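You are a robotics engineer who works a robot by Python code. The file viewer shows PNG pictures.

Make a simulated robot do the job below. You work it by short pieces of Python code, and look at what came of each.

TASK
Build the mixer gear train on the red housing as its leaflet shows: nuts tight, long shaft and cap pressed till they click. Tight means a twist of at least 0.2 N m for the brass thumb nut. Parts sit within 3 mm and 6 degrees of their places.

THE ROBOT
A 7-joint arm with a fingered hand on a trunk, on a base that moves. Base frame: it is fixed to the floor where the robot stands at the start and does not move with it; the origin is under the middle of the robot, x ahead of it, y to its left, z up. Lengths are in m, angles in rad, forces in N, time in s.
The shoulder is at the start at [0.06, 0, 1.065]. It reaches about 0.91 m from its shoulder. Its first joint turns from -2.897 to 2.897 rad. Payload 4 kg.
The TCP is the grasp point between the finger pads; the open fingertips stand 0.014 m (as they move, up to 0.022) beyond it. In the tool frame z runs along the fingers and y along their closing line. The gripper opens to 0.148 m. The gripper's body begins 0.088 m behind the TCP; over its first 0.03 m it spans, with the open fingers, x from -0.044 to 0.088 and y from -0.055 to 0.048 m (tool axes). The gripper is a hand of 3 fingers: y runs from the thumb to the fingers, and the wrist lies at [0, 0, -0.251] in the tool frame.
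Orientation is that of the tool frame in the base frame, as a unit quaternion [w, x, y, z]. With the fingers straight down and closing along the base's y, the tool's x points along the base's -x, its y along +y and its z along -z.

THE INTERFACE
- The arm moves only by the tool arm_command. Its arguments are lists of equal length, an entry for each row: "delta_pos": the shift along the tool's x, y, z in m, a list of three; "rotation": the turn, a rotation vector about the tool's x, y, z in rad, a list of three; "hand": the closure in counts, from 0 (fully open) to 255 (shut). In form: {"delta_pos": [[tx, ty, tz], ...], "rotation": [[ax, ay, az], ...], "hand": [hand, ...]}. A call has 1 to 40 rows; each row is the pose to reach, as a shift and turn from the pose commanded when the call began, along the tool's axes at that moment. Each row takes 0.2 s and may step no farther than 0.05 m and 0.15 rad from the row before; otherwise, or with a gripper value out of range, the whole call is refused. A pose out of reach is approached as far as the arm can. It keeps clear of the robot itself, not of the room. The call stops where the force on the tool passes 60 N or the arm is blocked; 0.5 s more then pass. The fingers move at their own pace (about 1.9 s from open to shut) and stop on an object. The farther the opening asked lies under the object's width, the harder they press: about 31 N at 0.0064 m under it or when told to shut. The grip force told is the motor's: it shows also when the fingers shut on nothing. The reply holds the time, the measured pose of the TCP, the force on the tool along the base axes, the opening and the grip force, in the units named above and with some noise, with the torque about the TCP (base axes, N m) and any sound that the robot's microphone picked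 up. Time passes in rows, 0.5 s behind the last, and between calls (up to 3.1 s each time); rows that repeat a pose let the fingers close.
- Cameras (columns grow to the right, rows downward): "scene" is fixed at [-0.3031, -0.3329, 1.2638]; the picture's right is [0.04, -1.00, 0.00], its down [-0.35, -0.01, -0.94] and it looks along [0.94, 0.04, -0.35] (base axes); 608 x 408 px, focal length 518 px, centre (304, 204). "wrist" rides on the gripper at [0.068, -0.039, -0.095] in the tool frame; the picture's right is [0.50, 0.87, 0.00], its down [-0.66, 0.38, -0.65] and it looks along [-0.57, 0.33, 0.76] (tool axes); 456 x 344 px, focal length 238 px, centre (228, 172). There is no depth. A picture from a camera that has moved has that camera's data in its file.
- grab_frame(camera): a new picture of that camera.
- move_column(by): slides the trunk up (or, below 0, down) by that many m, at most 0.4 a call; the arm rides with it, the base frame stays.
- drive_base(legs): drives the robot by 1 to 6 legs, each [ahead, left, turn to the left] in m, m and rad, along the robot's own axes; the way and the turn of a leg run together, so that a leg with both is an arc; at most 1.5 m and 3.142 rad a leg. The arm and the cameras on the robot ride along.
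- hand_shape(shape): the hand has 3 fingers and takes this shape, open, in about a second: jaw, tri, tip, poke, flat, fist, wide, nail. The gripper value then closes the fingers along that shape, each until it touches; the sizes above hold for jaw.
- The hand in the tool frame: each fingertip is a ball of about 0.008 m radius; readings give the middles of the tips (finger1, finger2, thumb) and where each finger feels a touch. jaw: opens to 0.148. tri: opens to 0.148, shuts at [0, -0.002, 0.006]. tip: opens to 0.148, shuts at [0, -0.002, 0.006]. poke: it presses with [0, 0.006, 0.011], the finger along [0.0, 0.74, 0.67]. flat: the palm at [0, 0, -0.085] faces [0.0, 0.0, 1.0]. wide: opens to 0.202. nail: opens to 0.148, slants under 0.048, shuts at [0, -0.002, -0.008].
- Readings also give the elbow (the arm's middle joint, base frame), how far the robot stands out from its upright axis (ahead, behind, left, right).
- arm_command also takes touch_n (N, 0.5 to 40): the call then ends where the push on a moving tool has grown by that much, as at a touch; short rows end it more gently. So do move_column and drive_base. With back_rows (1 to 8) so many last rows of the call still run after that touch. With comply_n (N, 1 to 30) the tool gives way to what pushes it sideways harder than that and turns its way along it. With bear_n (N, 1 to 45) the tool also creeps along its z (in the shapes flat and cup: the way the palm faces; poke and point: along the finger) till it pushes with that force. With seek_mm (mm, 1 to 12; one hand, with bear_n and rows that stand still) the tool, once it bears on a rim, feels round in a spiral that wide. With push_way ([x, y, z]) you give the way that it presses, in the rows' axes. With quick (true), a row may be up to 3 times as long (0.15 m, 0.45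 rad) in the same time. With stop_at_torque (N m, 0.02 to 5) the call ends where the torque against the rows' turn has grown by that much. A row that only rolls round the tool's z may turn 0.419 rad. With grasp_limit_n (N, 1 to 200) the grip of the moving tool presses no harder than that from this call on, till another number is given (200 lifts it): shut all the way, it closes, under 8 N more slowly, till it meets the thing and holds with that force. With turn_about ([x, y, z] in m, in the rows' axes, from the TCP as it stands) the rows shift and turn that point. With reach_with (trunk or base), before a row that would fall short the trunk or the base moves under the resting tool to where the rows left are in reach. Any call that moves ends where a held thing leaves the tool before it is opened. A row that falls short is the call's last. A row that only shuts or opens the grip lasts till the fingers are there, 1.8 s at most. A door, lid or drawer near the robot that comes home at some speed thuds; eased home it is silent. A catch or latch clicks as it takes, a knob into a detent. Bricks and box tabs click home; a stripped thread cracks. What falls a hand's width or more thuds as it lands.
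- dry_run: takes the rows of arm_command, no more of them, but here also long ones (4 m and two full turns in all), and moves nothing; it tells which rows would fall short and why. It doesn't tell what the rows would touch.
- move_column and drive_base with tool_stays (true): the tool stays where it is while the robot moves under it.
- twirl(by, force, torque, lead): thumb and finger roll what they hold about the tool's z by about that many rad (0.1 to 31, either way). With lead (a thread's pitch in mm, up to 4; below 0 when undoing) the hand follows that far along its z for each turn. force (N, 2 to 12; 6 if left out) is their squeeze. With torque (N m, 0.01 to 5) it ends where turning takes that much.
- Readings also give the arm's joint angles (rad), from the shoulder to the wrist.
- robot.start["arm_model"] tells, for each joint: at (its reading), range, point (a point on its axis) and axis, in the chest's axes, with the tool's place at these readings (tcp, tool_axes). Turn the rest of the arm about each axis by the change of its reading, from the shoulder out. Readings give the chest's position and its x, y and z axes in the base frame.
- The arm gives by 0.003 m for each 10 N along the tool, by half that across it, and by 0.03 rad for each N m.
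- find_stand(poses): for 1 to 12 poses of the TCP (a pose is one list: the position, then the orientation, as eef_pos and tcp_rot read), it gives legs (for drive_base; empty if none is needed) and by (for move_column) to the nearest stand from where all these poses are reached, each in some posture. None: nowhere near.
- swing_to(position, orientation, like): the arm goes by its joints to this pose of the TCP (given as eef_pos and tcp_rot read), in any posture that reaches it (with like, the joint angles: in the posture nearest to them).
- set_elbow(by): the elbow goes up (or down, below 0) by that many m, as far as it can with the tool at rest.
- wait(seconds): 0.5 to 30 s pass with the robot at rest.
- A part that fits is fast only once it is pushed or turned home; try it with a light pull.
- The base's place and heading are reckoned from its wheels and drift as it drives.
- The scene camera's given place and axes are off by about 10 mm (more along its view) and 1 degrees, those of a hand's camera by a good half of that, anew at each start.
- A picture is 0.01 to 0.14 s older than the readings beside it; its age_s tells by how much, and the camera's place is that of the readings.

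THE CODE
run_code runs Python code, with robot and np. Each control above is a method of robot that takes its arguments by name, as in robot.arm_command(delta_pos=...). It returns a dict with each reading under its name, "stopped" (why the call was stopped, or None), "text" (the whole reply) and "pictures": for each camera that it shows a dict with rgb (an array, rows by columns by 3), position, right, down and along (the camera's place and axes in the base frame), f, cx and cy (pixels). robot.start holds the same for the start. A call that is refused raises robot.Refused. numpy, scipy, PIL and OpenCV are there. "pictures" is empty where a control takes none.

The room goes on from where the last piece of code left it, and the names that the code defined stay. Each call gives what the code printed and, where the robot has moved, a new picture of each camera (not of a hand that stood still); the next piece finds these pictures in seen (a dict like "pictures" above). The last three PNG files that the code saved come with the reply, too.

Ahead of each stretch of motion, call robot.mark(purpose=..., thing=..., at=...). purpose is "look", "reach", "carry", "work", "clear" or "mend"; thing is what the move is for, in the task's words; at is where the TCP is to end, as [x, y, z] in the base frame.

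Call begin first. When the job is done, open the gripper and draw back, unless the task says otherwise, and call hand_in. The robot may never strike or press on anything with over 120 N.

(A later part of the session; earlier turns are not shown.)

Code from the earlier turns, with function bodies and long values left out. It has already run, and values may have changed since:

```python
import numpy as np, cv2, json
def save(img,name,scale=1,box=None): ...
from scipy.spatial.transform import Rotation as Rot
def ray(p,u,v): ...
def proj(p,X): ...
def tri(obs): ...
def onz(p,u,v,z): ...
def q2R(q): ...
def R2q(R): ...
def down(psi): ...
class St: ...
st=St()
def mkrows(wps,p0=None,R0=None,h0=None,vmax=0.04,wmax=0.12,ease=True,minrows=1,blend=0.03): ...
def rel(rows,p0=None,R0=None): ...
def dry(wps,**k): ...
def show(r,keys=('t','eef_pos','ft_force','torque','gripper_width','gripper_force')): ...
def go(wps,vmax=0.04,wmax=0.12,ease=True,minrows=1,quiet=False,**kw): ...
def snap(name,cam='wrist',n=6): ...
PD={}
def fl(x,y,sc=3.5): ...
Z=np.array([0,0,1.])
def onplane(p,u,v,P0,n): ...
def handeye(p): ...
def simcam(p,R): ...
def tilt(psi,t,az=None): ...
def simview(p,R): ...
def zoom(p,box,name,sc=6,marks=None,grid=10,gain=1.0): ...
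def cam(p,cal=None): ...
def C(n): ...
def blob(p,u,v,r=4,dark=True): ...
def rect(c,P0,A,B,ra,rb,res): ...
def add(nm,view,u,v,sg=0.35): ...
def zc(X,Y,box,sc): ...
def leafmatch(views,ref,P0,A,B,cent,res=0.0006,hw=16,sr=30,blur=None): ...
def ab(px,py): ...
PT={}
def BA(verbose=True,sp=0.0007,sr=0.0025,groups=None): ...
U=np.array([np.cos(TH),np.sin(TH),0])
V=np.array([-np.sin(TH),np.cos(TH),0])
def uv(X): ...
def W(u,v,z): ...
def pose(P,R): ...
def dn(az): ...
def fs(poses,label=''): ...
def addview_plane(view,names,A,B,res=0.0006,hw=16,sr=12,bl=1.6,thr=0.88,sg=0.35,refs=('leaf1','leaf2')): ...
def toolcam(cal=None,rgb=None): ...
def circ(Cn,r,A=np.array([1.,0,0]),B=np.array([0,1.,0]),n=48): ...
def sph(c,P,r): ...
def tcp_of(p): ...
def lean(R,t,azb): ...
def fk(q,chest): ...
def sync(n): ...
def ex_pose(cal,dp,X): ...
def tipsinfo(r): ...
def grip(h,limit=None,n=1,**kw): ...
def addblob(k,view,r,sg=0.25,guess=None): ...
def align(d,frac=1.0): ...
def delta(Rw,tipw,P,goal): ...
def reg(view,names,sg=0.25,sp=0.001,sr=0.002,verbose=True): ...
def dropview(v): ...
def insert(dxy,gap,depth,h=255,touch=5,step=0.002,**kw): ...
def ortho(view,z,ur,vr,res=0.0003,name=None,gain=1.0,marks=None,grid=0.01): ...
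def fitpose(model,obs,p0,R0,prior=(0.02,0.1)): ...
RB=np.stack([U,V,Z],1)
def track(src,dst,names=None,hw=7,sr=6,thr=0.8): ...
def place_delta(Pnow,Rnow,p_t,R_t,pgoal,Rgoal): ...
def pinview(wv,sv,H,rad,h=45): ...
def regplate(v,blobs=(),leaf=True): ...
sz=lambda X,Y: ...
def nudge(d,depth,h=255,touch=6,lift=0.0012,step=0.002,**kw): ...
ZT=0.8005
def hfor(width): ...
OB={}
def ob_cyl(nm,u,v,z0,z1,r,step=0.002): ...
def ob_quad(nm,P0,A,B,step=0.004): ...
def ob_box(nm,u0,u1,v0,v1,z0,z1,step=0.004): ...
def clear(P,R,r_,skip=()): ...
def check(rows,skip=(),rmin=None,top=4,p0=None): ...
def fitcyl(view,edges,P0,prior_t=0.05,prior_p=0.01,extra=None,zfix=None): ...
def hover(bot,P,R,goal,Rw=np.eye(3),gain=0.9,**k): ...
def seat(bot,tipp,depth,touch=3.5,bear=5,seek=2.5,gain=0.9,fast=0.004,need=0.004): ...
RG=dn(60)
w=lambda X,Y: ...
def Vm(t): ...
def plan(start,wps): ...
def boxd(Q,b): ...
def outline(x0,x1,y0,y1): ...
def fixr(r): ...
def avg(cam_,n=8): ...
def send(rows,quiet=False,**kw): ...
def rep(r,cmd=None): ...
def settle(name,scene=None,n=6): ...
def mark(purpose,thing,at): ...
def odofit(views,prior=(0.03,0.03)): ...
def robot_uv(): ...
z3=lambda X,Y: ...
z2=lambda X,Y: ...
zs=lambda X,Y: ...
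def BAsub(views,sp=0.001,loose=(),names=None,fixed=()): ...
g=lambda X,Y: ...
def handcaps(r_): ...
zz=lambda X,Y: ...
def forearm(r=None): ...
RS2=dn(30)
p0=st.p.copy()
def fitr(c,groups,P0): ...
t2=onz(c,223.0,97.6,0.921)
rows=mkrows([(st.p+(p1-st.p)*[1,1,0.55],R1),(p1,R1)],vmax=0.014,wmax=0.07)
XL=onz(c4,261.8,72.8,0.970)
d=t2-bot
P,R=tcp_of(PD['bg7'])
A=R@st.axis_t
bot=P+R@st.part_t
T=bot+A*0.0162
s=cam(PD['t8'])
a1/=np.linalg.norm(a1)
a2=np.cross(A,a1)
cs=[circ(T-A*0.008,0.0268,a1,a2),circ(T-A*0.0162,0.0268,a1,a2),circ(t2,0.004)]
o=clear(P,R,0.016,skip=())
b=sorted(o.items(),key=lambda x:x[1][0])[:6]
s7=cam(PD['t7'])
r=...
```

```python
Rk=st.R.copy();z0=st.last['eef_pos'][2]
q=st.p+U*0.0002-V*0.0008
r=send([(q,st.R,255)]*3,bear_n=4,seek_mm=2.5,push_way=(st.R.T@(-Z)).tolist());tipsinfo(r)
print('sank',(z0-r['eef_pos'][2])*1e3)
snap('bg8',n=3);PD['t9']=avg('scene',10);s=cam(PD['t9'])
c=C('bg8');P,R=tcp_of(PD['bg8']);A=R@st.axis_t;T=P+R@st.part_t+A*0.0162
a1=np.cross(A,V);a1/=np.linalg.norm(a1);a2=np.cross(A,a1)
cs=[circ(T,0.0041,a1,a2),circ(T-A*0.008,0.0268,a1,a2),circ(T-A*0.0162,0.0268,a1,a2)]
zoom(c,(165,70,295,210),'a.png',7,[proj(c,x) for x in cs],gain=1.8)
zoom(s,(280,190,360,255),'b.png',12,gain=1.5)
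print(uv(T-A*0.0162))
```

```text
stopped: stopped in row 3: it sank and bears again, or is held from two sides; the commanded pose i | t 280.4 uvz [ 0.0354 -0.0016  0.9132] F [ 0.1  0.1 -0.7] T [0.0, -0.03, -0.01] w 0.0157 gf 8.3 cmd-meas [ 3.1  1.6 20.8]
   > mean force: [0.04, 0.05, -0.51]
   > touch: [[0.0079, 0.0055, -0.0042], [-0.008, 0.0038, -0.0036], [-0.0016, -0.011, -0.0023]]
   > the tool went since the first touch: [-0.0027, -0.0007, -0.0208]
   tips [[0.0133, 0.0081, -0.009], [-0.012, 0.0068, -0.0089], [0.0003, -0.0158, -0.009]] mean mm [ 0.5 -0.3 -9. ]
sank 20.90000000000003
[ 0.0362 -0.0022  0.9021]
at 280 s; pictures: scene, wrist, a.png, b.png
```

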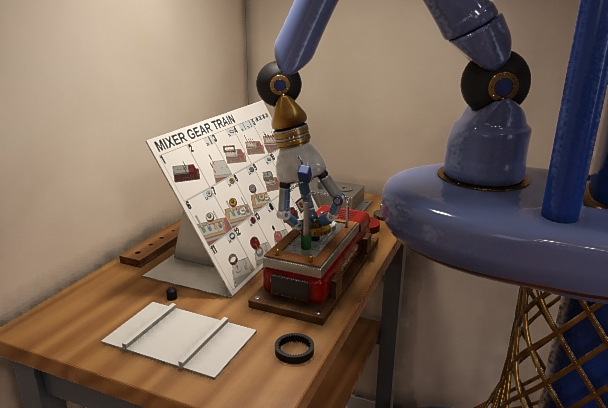

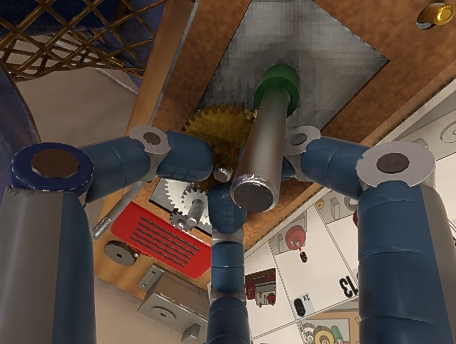

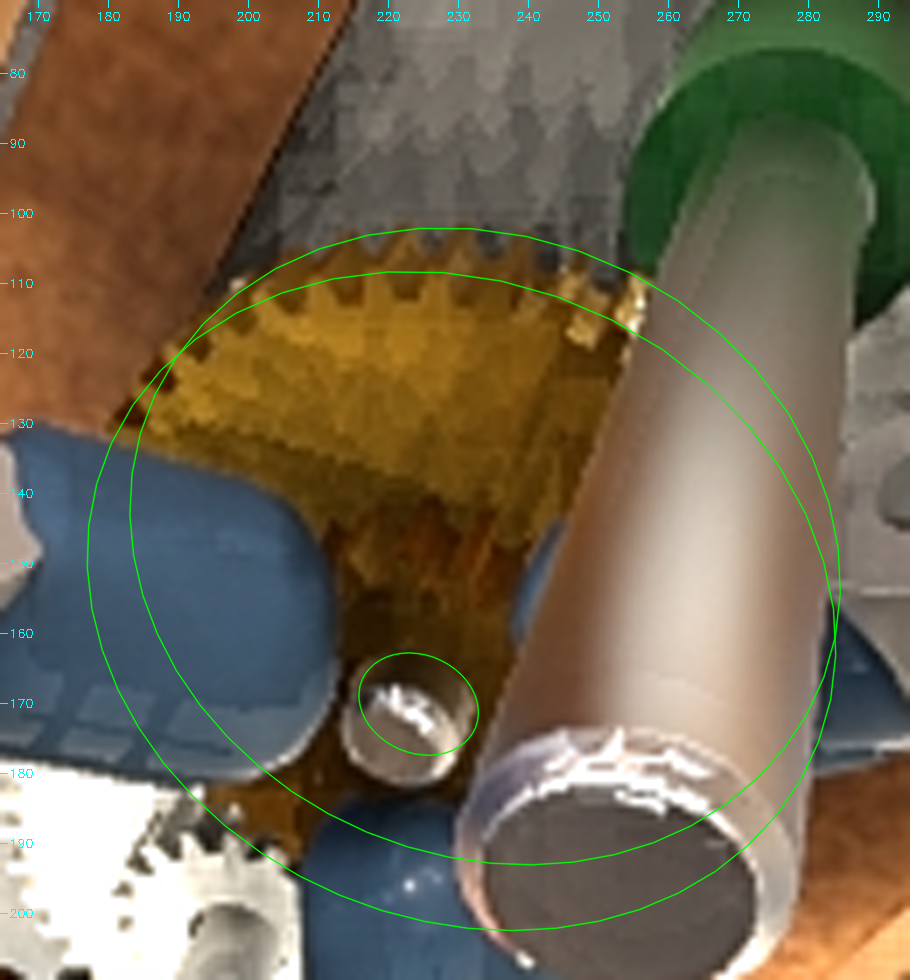

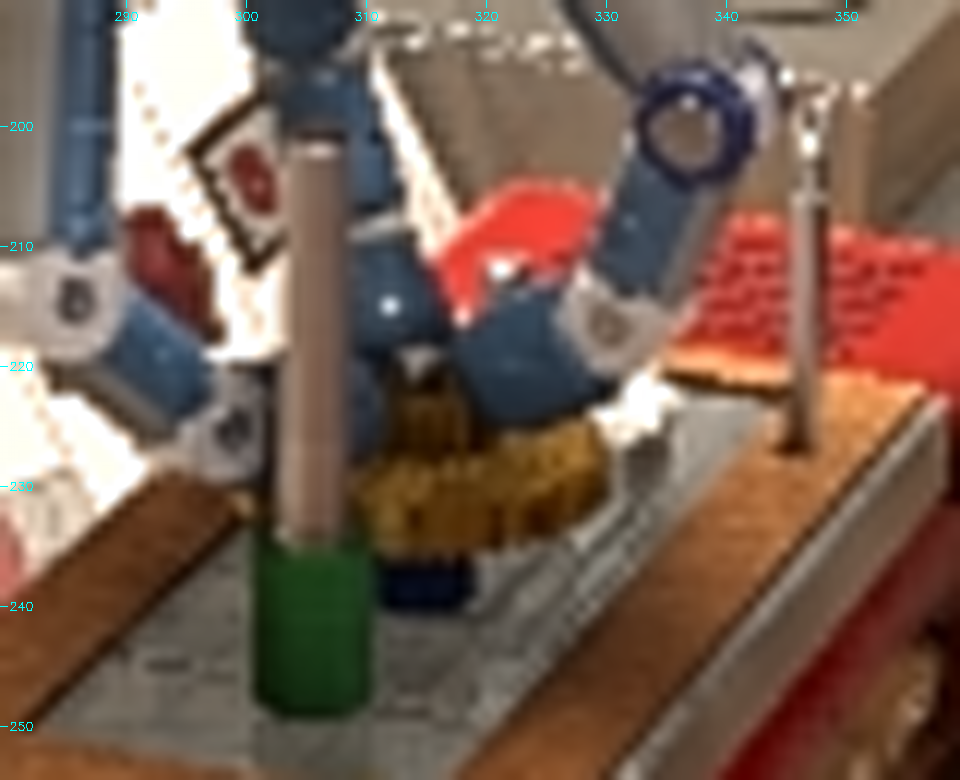

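```python
h1=hfor(0.025)
RG=dn(10);GG=W(0.3912,-0.0427,0.862);hG=hfor(0.070)
p0=st.p.copy()
rows=mkrows([(p0+Z*0.035,st.R,h1),(p0+Z*0.072+U*0.004,lean(dn(28),0,90),h1),(W(0.09,-0.005,1.0),dn(24),h1),(W(0.27,-0.03,0.975),dn(14),hfor(0.05)),(W(0.37,-0.041,0.915),RG,hG),(GG,RG,hG)],h0=h1,vmax=0.04,wmax=0.1)
check(rows,skip=('sh2','blue','grey'),top=6);print(len(rows),robot.dry_run(**rel(rows))['text'])
mark('clear','brass compound gear',p0+Z*0.07)
grip(h1,n=2)
r=send(rows[:4])
mark('reach','grey gear',W(0.3912,-0.0427,0.803))
r=send(rows[4:]);tipsinfo(r)
settle('gg1','t10');save(PD['gg1']['rgb'],'a.png',2)
s=cam(PD['t10']);zoom(s,(280,190,360,255),'b.png',12,[proj(s,circ(W(0.037,0,0.900),0.0268)),proj(s,circ(W(0.037,0,0.916),0.011))],gain=1.5)
```

```text
Traceback (most recent call last):
  File "code120", line 2, in <module>
    RG=dn(10);GG=W(0.3912,-0.0427,0.862);hG=hfor(0.070)
  File "code14", line 3, in dn
    def dn(az): return down(az-20.6-30)   # az: bench azimuth in which the hand camera looks (0=+u, 90=+v)
                       ~~~~^^^^^^^^^^^^
  File "code4", line 12, in down
    def down(psi): return Rz(psi)@RD
                          ~~^^^^^
TypeError: 'numpy.ndarray' object is not callable
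at 280 s; pictures: none, as the robot has not moved
```

```python
def Rz(d_): return Rot.from_euler('z',d_,degrees=True).as_matrix()
assert np.abs(dn(30)-RS2).max()<1e-9
h1=hfor(0.025)
RG=dn(10);GG=W(0.3912,-0.0427,0.862);hG=hfor(0.070)
p0=st.p.copy()
rows=mkrows([(p0+Z*0.035,st.R,h1),(p0+Z*0.072+U*0.004,dn(28),h1),(W(0.09,-0.005,1.0),dn(24),h1),(W(0.27,-0.03,0.975),dn(14),hfor(0.05)),(W(0.37,-0.041,0.915),RG,hG),(GG,RG,hG)],h0=h1,vmax=0.04,wmax=0.1)
m=check(rows,skip=('sh2','blue','grey'),top=6);print(len(rows),robot.dry_run(**rel(rows))['text'])
print([uv(r_[0]).round(3).tolist() for r_ in rows])
```

```text
clear mm: [('chest', np.float64(3.6), 'thprox', 11), ('shL', np.float64(4.6), 'f1tip', 0), ('studR', np.float64(14.7), 'f2mid', 0), ('sh3', np.float64(18.0), 'f2tip', 0), ('green', np.float64(25.3), 'f1tip', 0), ('whitep', np.float64(27.2), 'f2tip', 0)]
15 would fall short: row 8, 9, 10, 11, 12, 13 (row 8: joint 4 at its end (1 is at the shoulder); short by 0.011 m and 0.017 rad; another posture of the arm reaches the last pose; with reach_with the robot looks for a place from which the rows are in reach)
fingertips at the last pose, as now bent (base frame): [[0.849, -0.464, 0.87], [0.868, -0.482, 0.87], [0.843, -0.491, 0.87]]
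[[0.035, -0.002, 0.935], [0.036, -0.002, 0.958], [0.038, -0.002, 0.972], [0.041, -0.002, 0.986], [0.08, -0.004, 0.997], [0.119, -0.009, 0.996], [0.158, -0.015, 0.99], [0.198, -0.02, 0.985], [0.237, -0.025, 0.98], [0.276, -0.031, 0.971], [0.31, -0.034, 0.951], [0.345, -0.038, 0.93], [0.374, -0.041, 0.905], [0.386, -0.042, 0.875], [0.391, -0.043, 0.862]]
at 280 s; pictures: scene, wrist
```

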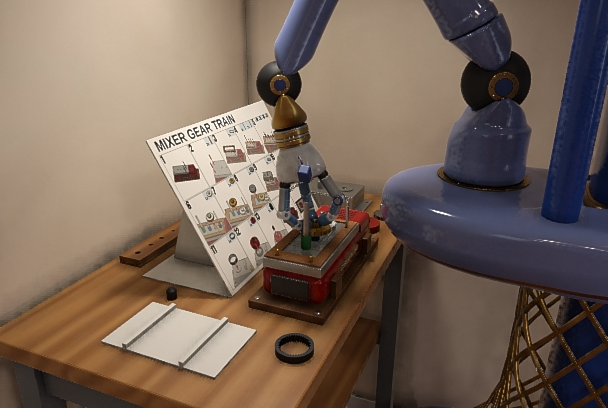

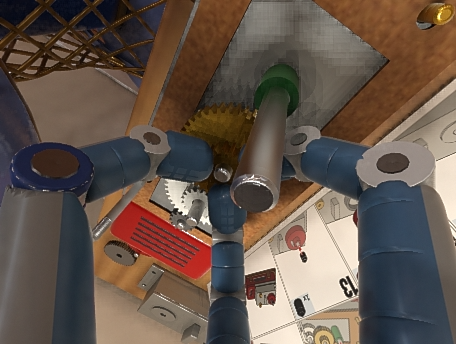

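```python
rows=mkrows([(p0+Z*0.035,st.R,h1),(p0+Z*0.072+U*0.004,dn(28),h1),(W(0.085,0.012,0.995),dn(24),h1),(W(0.16,0.03,0.995),dn(20),hfor(0.035)),(W(0.25,0.03,0.975),dn(16),hfor(0.05)),(W(0.33,0.0,0.94),dn(12),hfor(0.065)),(W(0.38,-0.035,0.90),RG,hG),(GG,RG,hG)],h0=h1,vmax=0.04,wmax=0.1)
m=check(rows,skip=('sh2','blue','grey'),top=6);tx=robot.dry_run(**rel(rows))['text'];print(len(rows),tx)
if tx.startswith('every'):
    mark('clear','brass compound gear',p0+Z*0.07)
    grip(h1,n=2)
    mark('reach','grey gear',W(0.3912,-0.0427,0.803))
    r=send(rows);tipsinfo(r)
    settle('gg1','t10');save(PD['gg1']['rgb'],'a.png',2)
    s=cam(PD['t10']);zoom(s,(280,190,360,255),'b.png',12,[proj(s,circ(W(0.037,0,0.900),0.0268)),proj(s,circ(W(0.037,0,0.916),0.011))],gain=1.5)
```

```text
clear mm: [('shL', np.float64(4.6), 'f1tip', 0), ('studR', np.float64(14.0), 'f2mid', 0), ('sh3', np.float64(17.2), 'f2tip', 0), ('green', np.float64(24.4), 'f1tip', 0), ('whitep', np.float64(26.2), 'f2tip', 0), ('white', np.float64(32.6), 'f2tip', 0)]
16 every row is in reach
fingertips at the last pose, as now bent (base frame): [[0.849, -0.464, 0.87], [0.868, -0.482, 0.87], [0.843, -0.491, 0.87]]
stopped: no | t 281.5 uvz [ 0.0354 -0.0016  0.9131] F [ 0.9 -0.1  0.4] T [0.01, 0.0, -0.02] w 0.0246 gf 0.1 cmd-meas [0.  0.  0.1]
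   > mean force: [0.12, 0.1, 0.25]
   > touch: [[0.0172, 0.0161, -0.0019], -, -]
   tips [[0.0164, 0.0103, -0.0098], [-0.0171, 0.0093, -0.0092], [-0.0001, -0.0198, -0.0096]] mean mm [-0.3 -0.1 -9.5]
stopped: no | t 285.1 uvz [ 0.3905 -0.0428  0.8584] F [0.7 0.2 1. ] T [0.0, 0.0, 0.0] w 0.0698 gf 0.1 cmd-meas [0.7 0.1 3.6]
   tips [[0.0367, 0.0218, 0.0055], [-0.0375, 0.0204, 0.0057], [-0.0002, -0.0433, 0.0049]] mean mm [-0.3 -0.4  5.4]
at 286 s; pictures: scene, wrist, a.png, b.png
```

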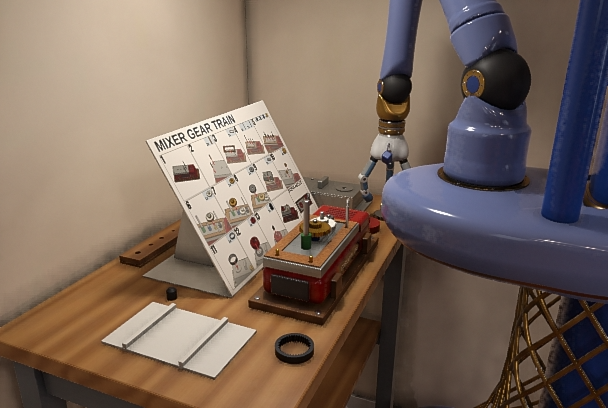

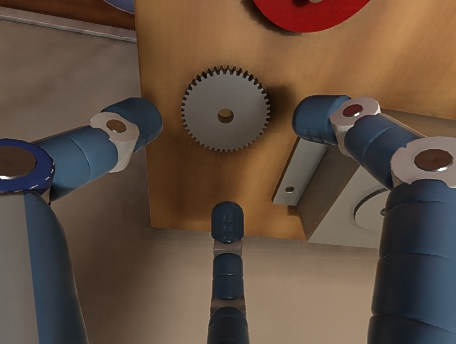

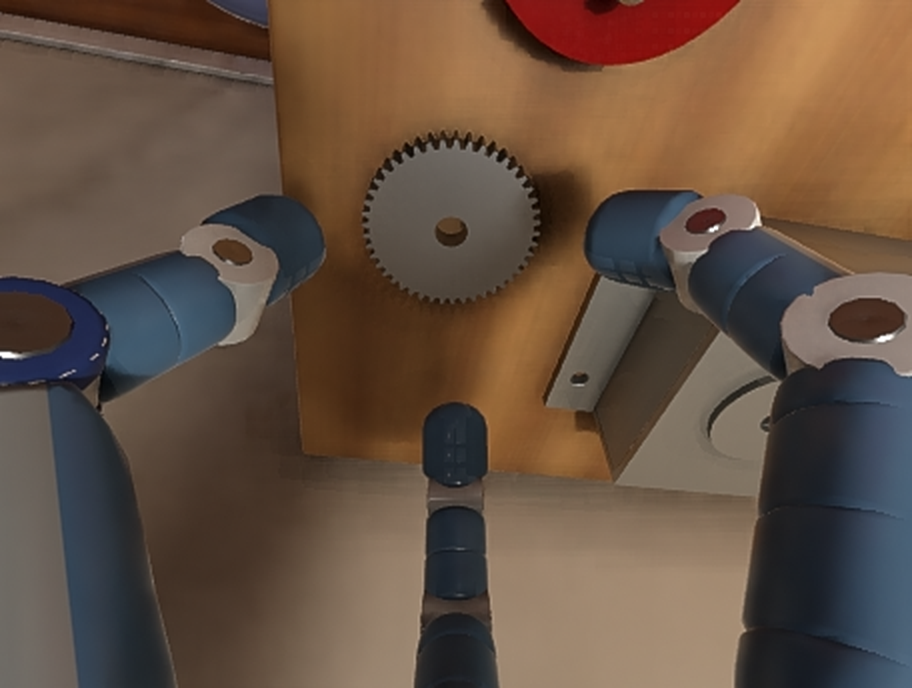

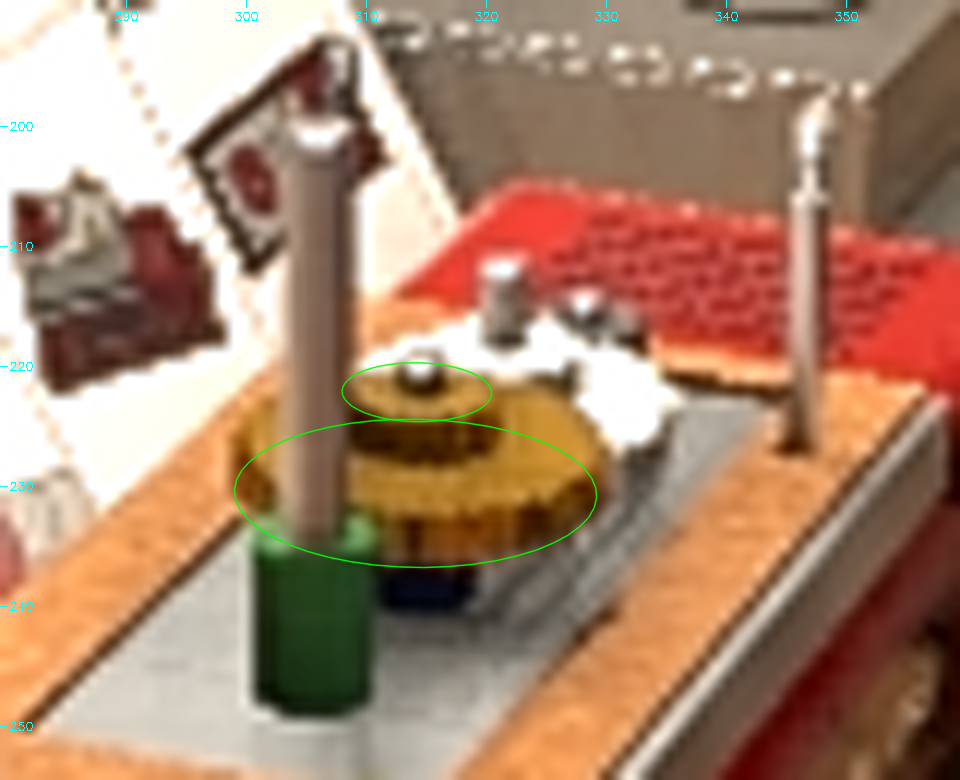

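```python
c=C('gg1');X=onz(c,225.7,115.7,0.8085);P,R=tcp_of(PD['gg1'])
print(uv(X),uv(P),'rel mm',RB.T@(X-P)*1e3)
zoom(c,(172,58,282,162),'a.png',9,[proj(c,circ(X,0.0052)),proj(c,circ(X,0.0292)),proj(c,circ(X-Z*0.008,0.0292))])
print('bench edge',[uv(onz(c,*p,ZT)).round(4) for p in [(135.5,5),(141,100),(151,226),(300,239)]])
```

```text
[ 0.3933 -0.0436  0.8085] [ 0.3937 -0.0432  0.8586] rel mm [ -0.3729  -0.3358 -50.0765]
bench edge [array([ 0.3431, -0.0986,  0.8005]), array([ 0.3953, -0.0995,  0.8005]), array([ 0.5356, -0.0992,  0.8005]), array([0.5348, 0.0638, 0.8005])]
at 286 s; pictures: a.png
```

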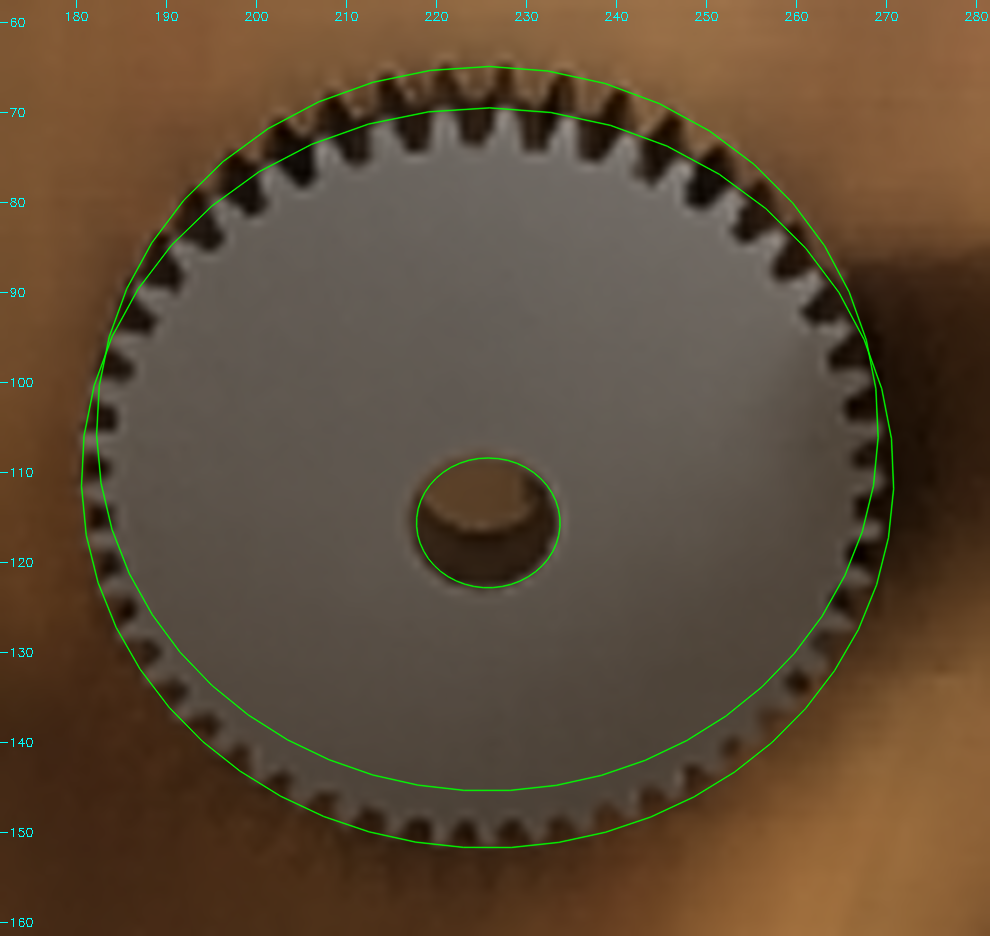

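```python
OB.pop('grey',None);ob_cyl('brassw',0.037,0,0.900,0.908,0.0268);ob_cyl('brassp',0.037,0,0.908,0.916,0.0115)
o=clear(W(0.392,-0.043,0.800),RG,0.036);b=sorted(o.items(),key=lambda x:x[1][0])[:4];print([(k,round(v[0]*1e3,1),v[1]) for k,v in b])
q=st.p+(X-P)*[1,1,0];q[2]=0.8225
r=go([(q,st.R,hfor(0.061))],vmax=0.02);tipsinfo(r)
snap('gg2',n=3);c=C('gg2');P,R=tcp_of(PD['gg2']);print(uv(P))
zoom(c,(120,70,340,260),'a.png',4,[proj(c,circ(X,0.0052)),proj(c,circ(X,0.0292))],gain=1.3)
```

```text
[('hub', np.float64(11.9), 'f1mid'), ('coverfl', np.float64(13.6), 'f1mid'), ('hubtop', np.float64(25.6), 'f1prox'), ('cover', np.float64(26.4), 'f1prox')]
stopped: no | t 286.9 uvz [ 0.391  -0.0424  0.8186] F [-0.  -0.2  0. ] T [0.02, -0.03, 0.01] w 0.064 gf 8.3 cmd-meas [-0.2 -0.6  3.9]
   tips [[0.0308, 0.017, 0.0017], [-0.032, 0.0178, 0.0023], [0.0005, -0.0376, 0.0021]] mean mm [-0.2 -0.9  2. ]
[ 0.3935 -0.0435  0.8203]
at 287 s; pictures: scene, wrist, a.png
```

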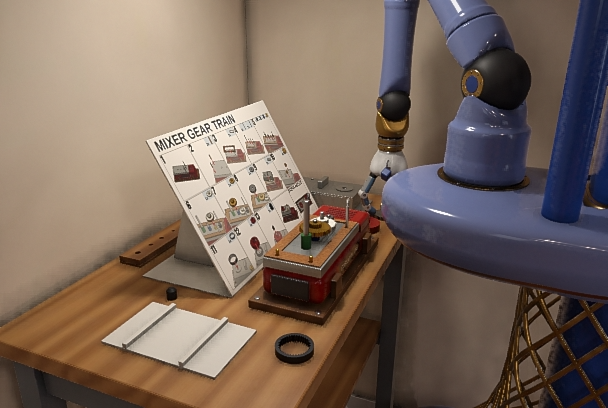

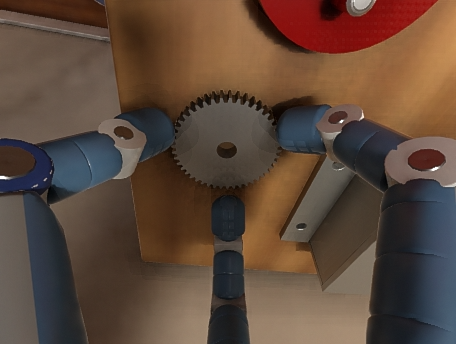

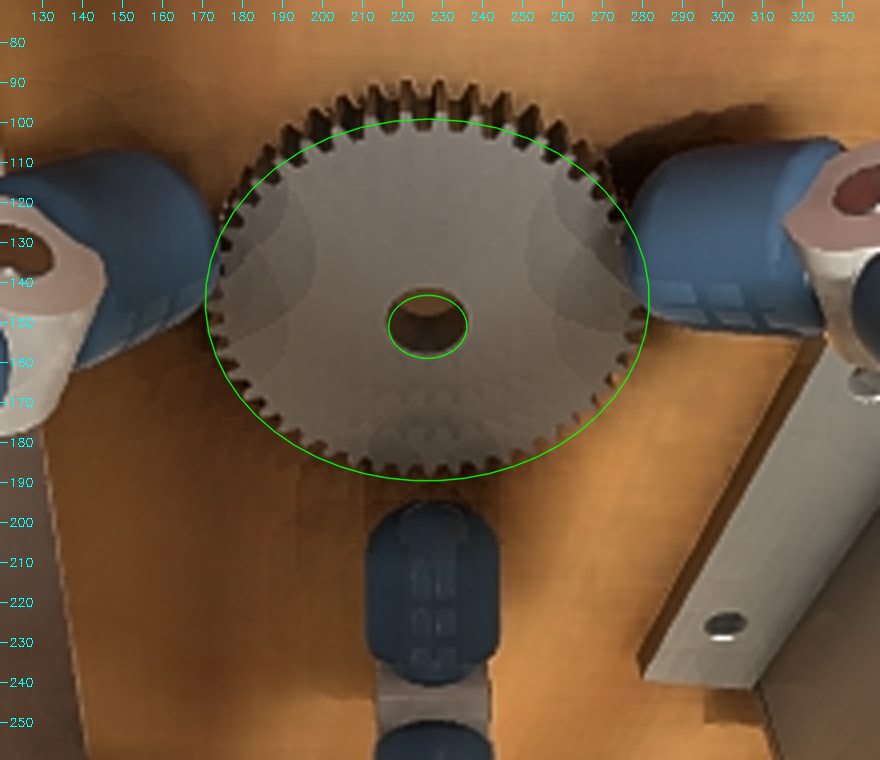

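```python
r=fixr(robot.wait(seconds=0.5));st.last=r;print(r['text'])
snap('gg2',n=4);c=C('gg2');P,R=tcp_of(PD['gg2'])
X=onz(c,226.5,149.8,0.8085);print('rel',RB.T@(X-P)*1e3)
zoom(c,(120,70,340,260),'a.png',4,[proj(c,circ(X,0.0052)),proj(c,circ(X,0.0292))]+[proj(c,P+R@np.array(t)) for t in r['fingertips']],gain=1.3)
```

```text
t: 287.4
eef_pos: [0.8526, -0.478, 0.8187]
tcp_rot: [0.002, 0.348, 0.938, 0.002]
ft_force: [0.5, -0.2, 0.1]
mean force: [0.34, 0.13, -0.21]
torque: [-0.02, 0.01, -0.03]
gripper_width: 0.0617
gripper_force: 0.1
shape: nail
fingertips: [[0.0303, 0.0169, -0.0007], [-0.0305, 0.0168, -0.0004], [-0.0001, -0.0347, -0.0008]]
joint angles: [0.728, 0.679, -0.005, 2.438, 0.187, 0.019, -0.541]
elbow: [0.8152, -0.5015, 1.3956]
trunk travel left (down, up): [-0.589, 0.001]
robot x, y, heading: [0.5832, -0.6711, 1.234]
stands out: [0.338, 0.347, 0.327, 0.3]
chest position: [0.5838, -0.6731, 1.1536]
chest axes: [[0.3286, 0.9445, 0.0], [-0.9445, 0.3286, 0.0], [0.0, 0.0, 1.0]]
rel [ -1.0652  -0.0892 -11.8778]
at 287 s; pictures: scene, wrist, a.png
```

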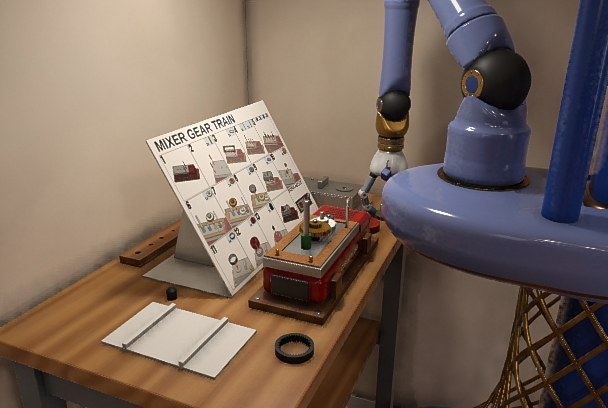

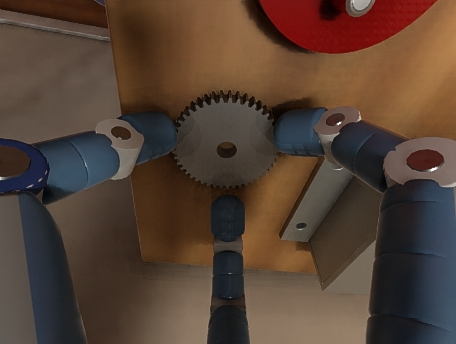

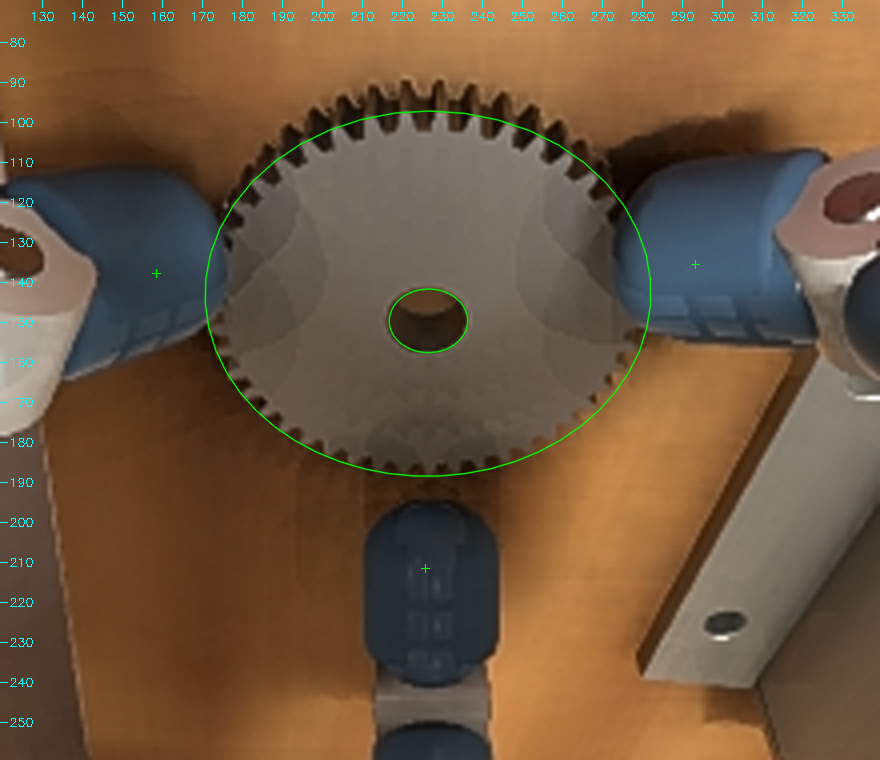

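```python
st.p[2]=0.8195
q=st.p-U*0.001
r=send([(np.r_[q[:2],z],st.R,st.hand) for z in (0.815,0.8115,0.809,0.807,0.805)],touch_n=4);tipsinfo(r)
snap('gg3',n=3);c=C('gg3');P,R=tcp_of(PD['gg3']);print(uv(P))
zoom(c,(120,70,340,260),'a.png',4,[proj(c,P+R@np.array(t)) for t in r['fingertips']],gain=1.3)
```

```text
stopped: stopped in row 5: the force on the tool changed by as much as was asked; the commanded pos | t 289.1 uvz [ 0.3898 -0.0437  0.8092] F [-0.9 -0.2  3.2] T [-0.08, 0.07, 0.01] w 0.0608 gf 0.1 cmd-meas [ 0.   0.7 -4.2]
   > touch: [-, -, [0.0005, -0.0378, 0.0097]]
   tips [[0.0324, 0.0203, -0.0015], [-0.0326, 0.0185, -0.0013], [0.0004, -0.0384, 0.0003]] mean mm [ 0.1  0.1 -0.8]
[ 0.3925 -0.0439  0.8083]
at 289 s; pictures: scene, wrist, a.png
```

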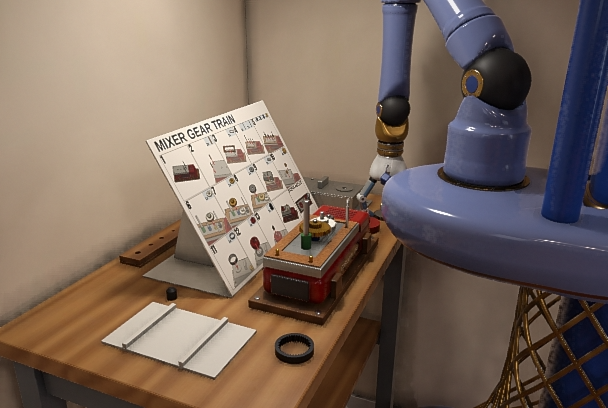

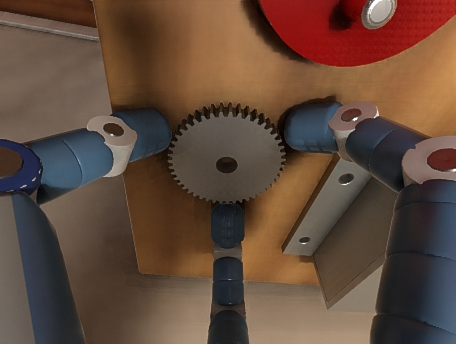

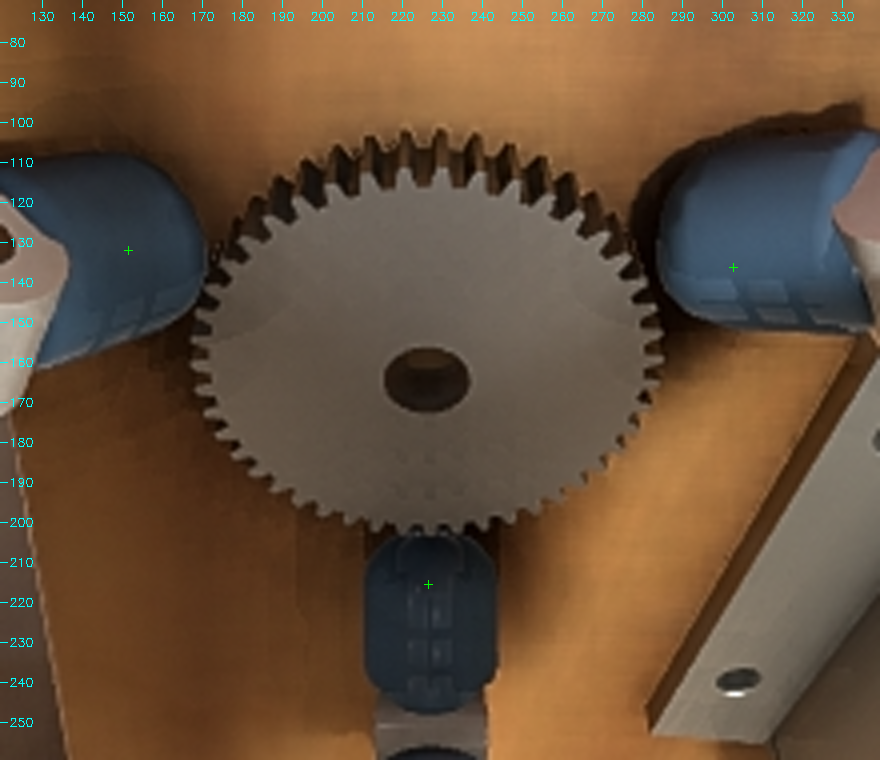

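```python
Rk=st.R.copy()
hs=[hfor(0.057)]*3+[hfor(0.0535)]*3+[255]*4
r=send([(st.p,st.R,h) for h in hs],grasp_limit_n=5,bear_n=5);tipsinfo(r);st.R=Rk
snap('gg4',n=3);c=C('gg4');P,R=tcp_of(PD['gg4']);print(uv(P))
zoom(c,(120,70,340,260),'a.png',4,[proj(c,P+R@np.array(t)) for t in r['fingertips']],gain=1.3)
```

```text
stopped: no | t 292.0 uvz [ 0.3911 -0.0446  0.8046] F [-0.2  0.2  3.8] T [-0.05, 0.04, 0.01] w 0.0554 gf 4.6 cmd-meas [-1.3  0.9  4.6]
   > mean force: [0.01, -0.2, 3.38]
   > touch: [[0.0226, 0.0128, -0.0033], [-0.0223, 0.0134, -0.0024], [0.0018, -0.0294, 0.0029]]
   tips [[0.0282, 0.0162, -0.0041], [-0.0282, 0.0163, -0.0026], [0.0005, -0.0339, -0.0029]] mean mm [ 0.2 -0.5 -3.2]
[ 0.3914 -0.0428  0.8045]
at 292 s; pictures: scene, wrist, a.png
```

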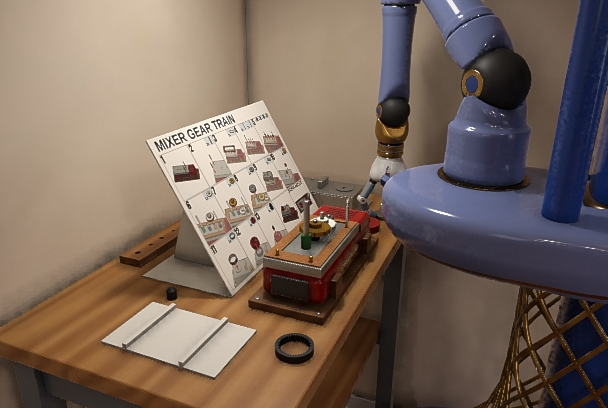

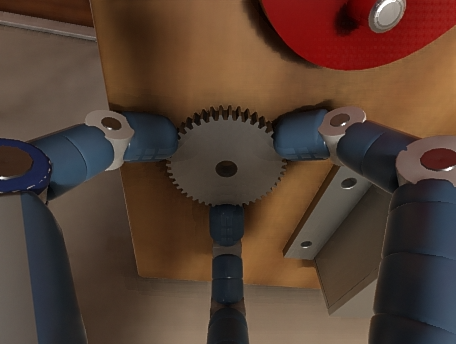

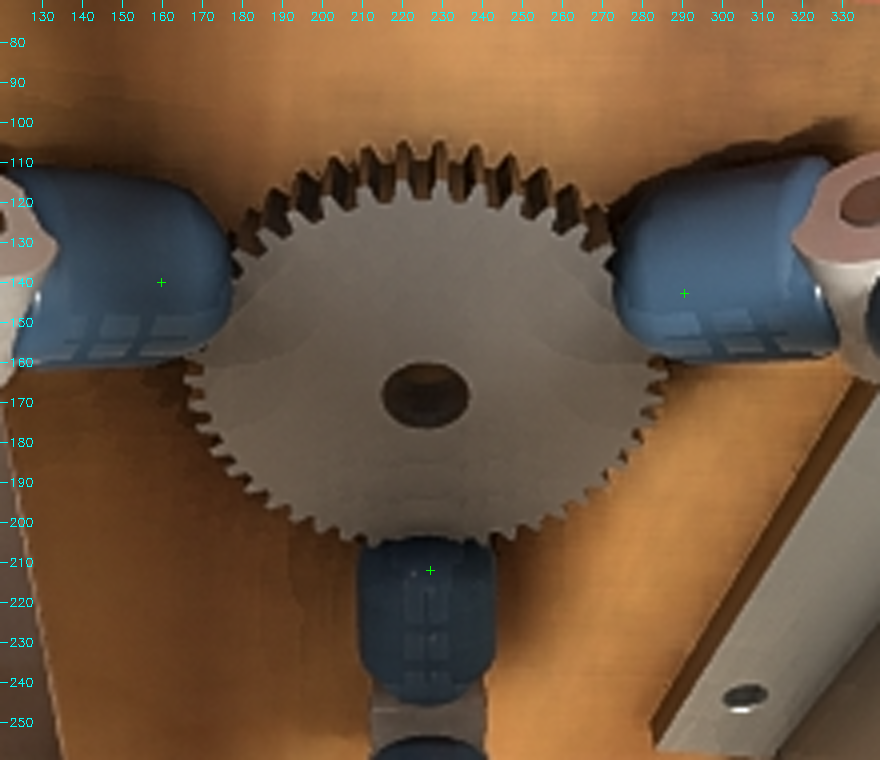

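```python
mark('carry','grey gear',W(-0.002,0,0.912))
p0=st.p.copy()
r=send([(p0+Z*x,st.R,255) for x in (0.003,0.008,0.015)]);tipsinfo(r)
snap('gg5',n=3)
r=fixr(robot.wait(seconds=1.0));st.last=r;rep(r);snap('gg6',n=3)
a=zoom(C('gg5'),(150,90,300,220),None,4,gain=1.3);b=zoom(C('gg6'),(150,90,300,220),None,4,gain=1.3);a0=zoom(C('gg4'),(150,90,300,220),None,4,gain=1.3)
save(np.hstack([a0,a,b]),'a.png')
for k in ('gg4','gg5','gg6'): print(k,blob(PD[k],226,167,12))
```

```text
stopped: stopped in row 3: the held thing left the tool; the commanded pose is now the measured one | t 293.3 uvz [ 0.3913 -0.0438  0.8172] F [ 0.6 -0.3 -0.2] T [-0.01, -0.01, -0.01] w 0.0351 gf 0.2 cmd-meas [-0.2 -0.8  2.4]
   tips [[0.0223, 0.013, -0.0083], [-0.0188, 0.0118, -0.0079], [0.0006, -0.0286, -0.0079]] mean mm [ 1.4 -1.3 -8. ]
stopped: no | t 294.6 uvz [ 0.3914 -0.0437  0.8172] F [ 0.  -0.4  0.1] T [0.04, 0.03, 0.0] w 0.0 gf 0.2 cmd-meas 
   > mean force: [-0.22, -0.03, 0.04]
gg4 (np.float64(225.89766210794147), np.float64(168.51323396297863))
gg5 (np.float64(226.12571921847493), np.float64(154.0927881574674))
gg6 (np.float64(226.17642763253983), np.float64(168.06040601723382))
at 295 s; pictures: scene, wrist, a.png
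```

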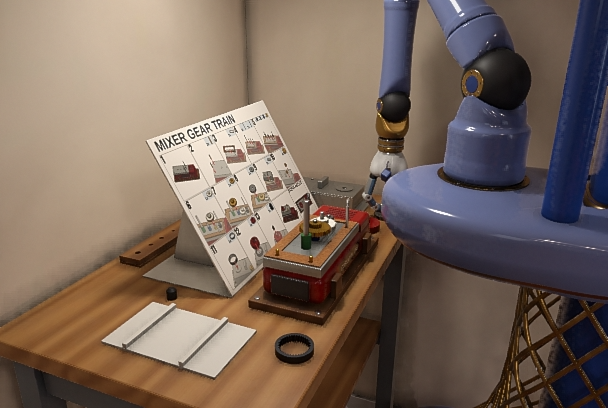

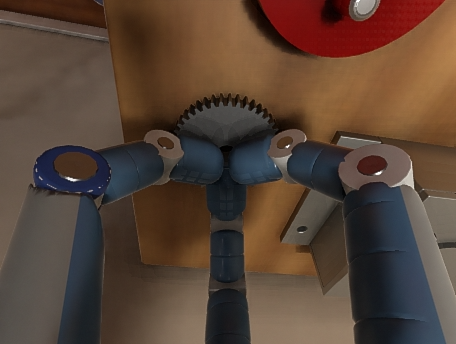

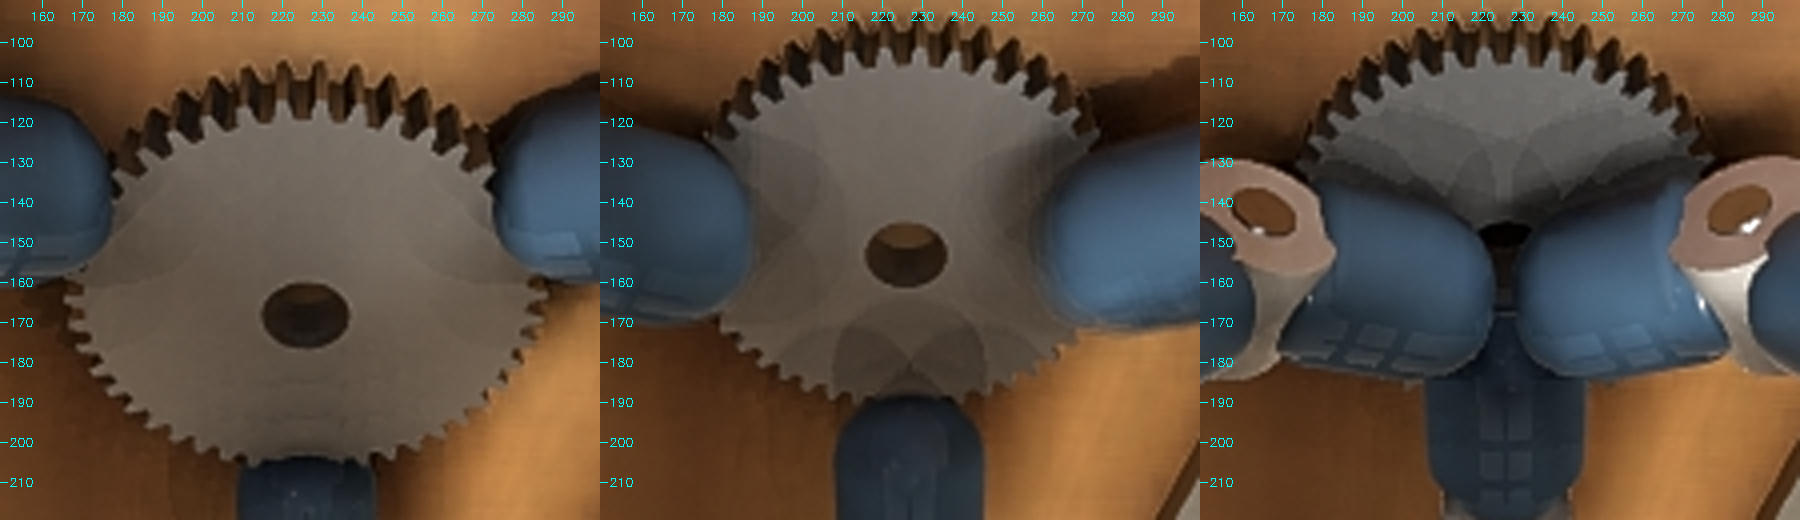

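```python
c=C('gg5');P,R=tcp_of(PD['gg5']);X=onz(c,226.1,153.3,0.8085);print('rel',RB.T@(X-P)*1e3,uv(P))
st.p=np.array(st.last['eef_pos']);st.R=RG
mark('mend','grey gear',W(0.3912,-0.0435,0.804))
hO=hfor(0.061)
d=(X-P)*[1,1,0]*0.7
r=send([(st.p+d,st.R,hO)]*2);tipsinfo(r)
q=st.p.copy()
r=send([(np.r_[q[:2],z],st.R,hO) for z in (0.8135,0.8105,0.808,0.806,0.804)],touch_n=5);tipsinfo(r)
snap('gg7',n=3);c=C('gg7');P,R=tcp_of(PD['gg7']);print(uv(P))
hs=[hfor(0.0575)]*3+[hfor(0.054)]*2+[255]*4
r=send([(st.p,st.R,h) for h in hs],grasp_limit_n=18,bear_n=9);tipsinfo(r);st.R=RG
snap('gg8',n=3);c=C('gg8');P,R=tcp_of(PD['gg8']);print(uv(P))
zoom(c,(120,70,340,260),'a.png',4,[proj(c,P+R@np.array(t)) for t in r['fingertips']],gain=1.3)
```

```text
rel [-0.6293 -0.2377 -9.3417] [ 0.3931 -0.0425  0.8178]
stopped: no | t 296.1 uvz [ 0.3914 -0.0437  0.8172] F [0.6 0.1 0.3] T [0.02, 0.01, -0.01] w 0.0604 gf 0.1 cmd-meas [-0.4 -0.2  0. ]
   tips [[0.0325, 0.0187, -0.0014], [-0.0331, 0.0187, -0.0013], [0.0006, -0.0377, -0.0002]] mean mm [ 0.  -0.1 -1. ]
stopped: stopped in row 5: the force on the tool changed by as much as was asked; the commanded pos | t 297.6 uvz [ 0.3897 -0.0449  0.8079] F [-0.8  0.2  1.1] T [-0.01, 0.06, -0.03] w 0.0605 gf 0.0 cmd-meas [ 1.2  1.1 -3.9]
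   > touch: [-, -, [0.0004, -0.0397, 0.01]]
   tips [[0.0325, 0.0187, -0.0014], [-0.0331, 0.0187, -0.0013], [-0.0004, -0.0384, -0.0004]] mean mm [-0.3 -0.3 -1. ]
[ 0.391  -0.044   0.8071]
stopped: no | t 300.3 uvz [ 0.3907 -0.0441  0.8048] F [-1.6 -2.4 10.5] T [-0.15, 0.21, 0.03] w 0.0534 gf 17.4 cmd-meas [-1.  -0.8  3.1]
   > mean force: [-0.5, -1.32, 6.33]
   > touch: [[0.023, 0.0136, -0.0031], [-0.0221, 0.013, -0.004], [-0.0002, -0.0285, -0.0016]]
   tips [[0.0275, 0.0154, -0.0039], [-0.0275, 0.0146, -0.0042], [-0.0001, -0.033, -0.0036]] mean mm [-0.  -1.  -3.9]
[ 0.392  -0.0441  0.8042]
at 300 s; pictures: scene, wrist, a.png
```

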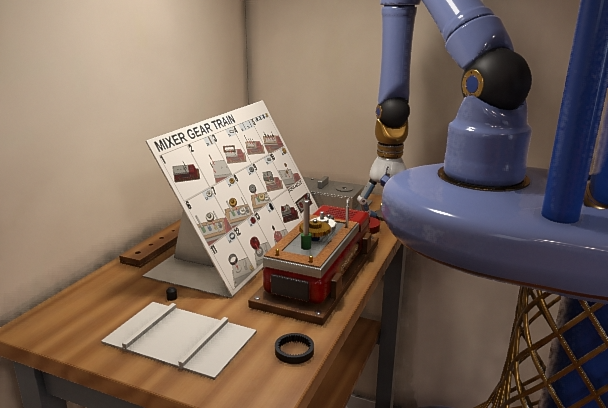

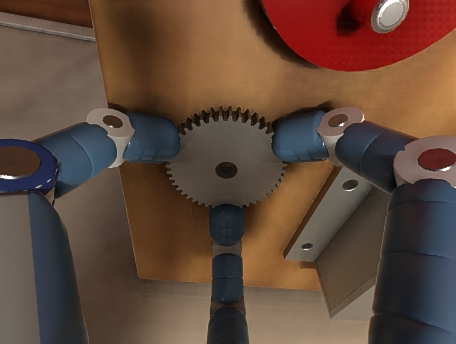

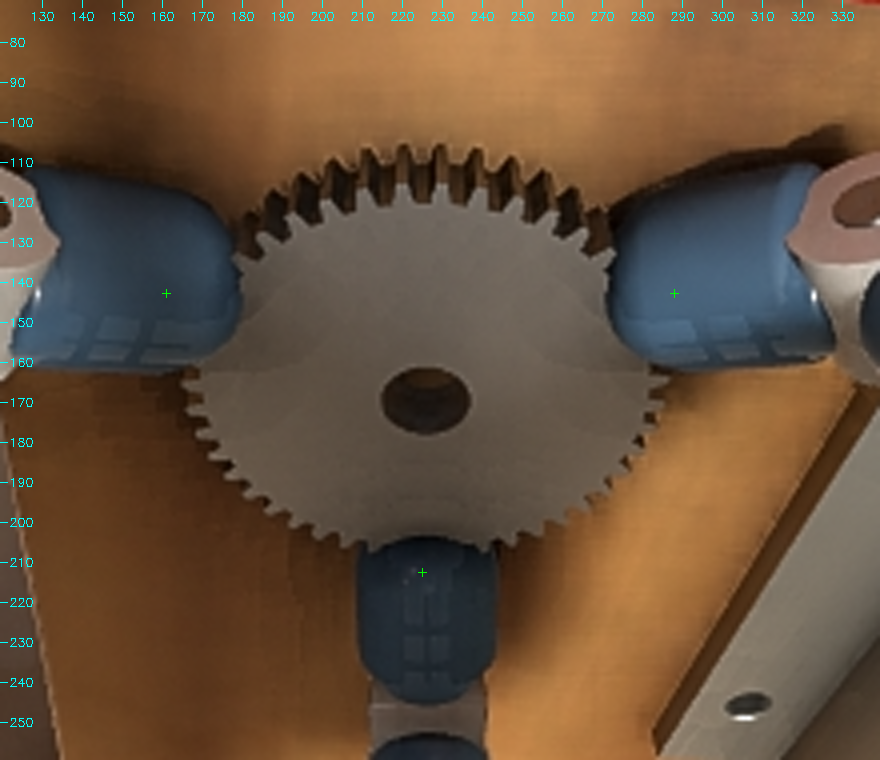

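```python
mark('carry','grey gear',W(-0.002,0,0.912))
p0=st.p.copy()
r=send([(p0+Z*x,st.R,255) for x in (0.002,0.004,0.007,0.012)]);tipsinfo(r)
snap('gg9',n=3)
if not r['stopped']:
    r=fixr(robot.wait(seconds=0.5));st.last=r;rep(r);tipsinfo(r)
snap('gg10',n=3)
a=zoom(C('gg9'),(150,90,300,220),None,4,gain=1.3);b=zoom(C('gg10'),(150,90,300,220),None,4,gain=1.3);a0=zoom(C('gg8'),(150,90,300,220),None,4,gain=1.3)
save(np.hstack([a0,a,b]),'a.png')
for k in ('gg8','gg9','gg10'): print(k,blob(PD[k],226,168,12))
```

```text
stopped: no | t 301.6 uvz [ 0.3914 -0.0433  0.8135] F [ 0.1 -0.3 -1.1] T [0.01, -0.04, 0.05] w 0.0535 gf 18.2 cmd-meas [-0.6 -0.9  3.3]
   > touch: [[0.0235, 0.0128, -0.0044], [-0.0215, 0.0127, -0.0044], [0.0012, -0.027, -0.0027]]
   tips [[0.0275, 0.0154, -0.0039], [-0.0275, 0.0146, -0.0042], [-0.0005, -0.0322, -0.0028]] mean mm [-0.2 -0.7 -3.6]
stopped: no | t 302.1 uvz [ 0.3915 -0.0432  0.8134] F [-0.  -0.5 -1.8] T [-0.01, 0.03, -0.02] w 0.0536 gf 18.1 cmd-meas 
   > mean force: [0.07, -0.36, -1.68]
   > touch: [[0.0234, 0.0131, -0.0044], [-0.0215, 0.0139, -0.0039], [0.0016, -0.0269, -0.0033]]
   tips [[0.0275, 0.0154, -0.0039], [-0.0275, 0.0146, -0.0042], [0.0003, -0.0315, -0.0026]] mean mm [ 0.1 -0.5 -3.6]
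gg8 (np.float64(225.89367285375684), np.float64(169.79250418115961))
gg9 (np.float64(226.05869547165636), np.float64(168.11779367803365))
gg10 (np.float64(226.64298143200344), np.float64(168.03699286018994))
at 302 s; pictures: scene, wrist, a.png
```

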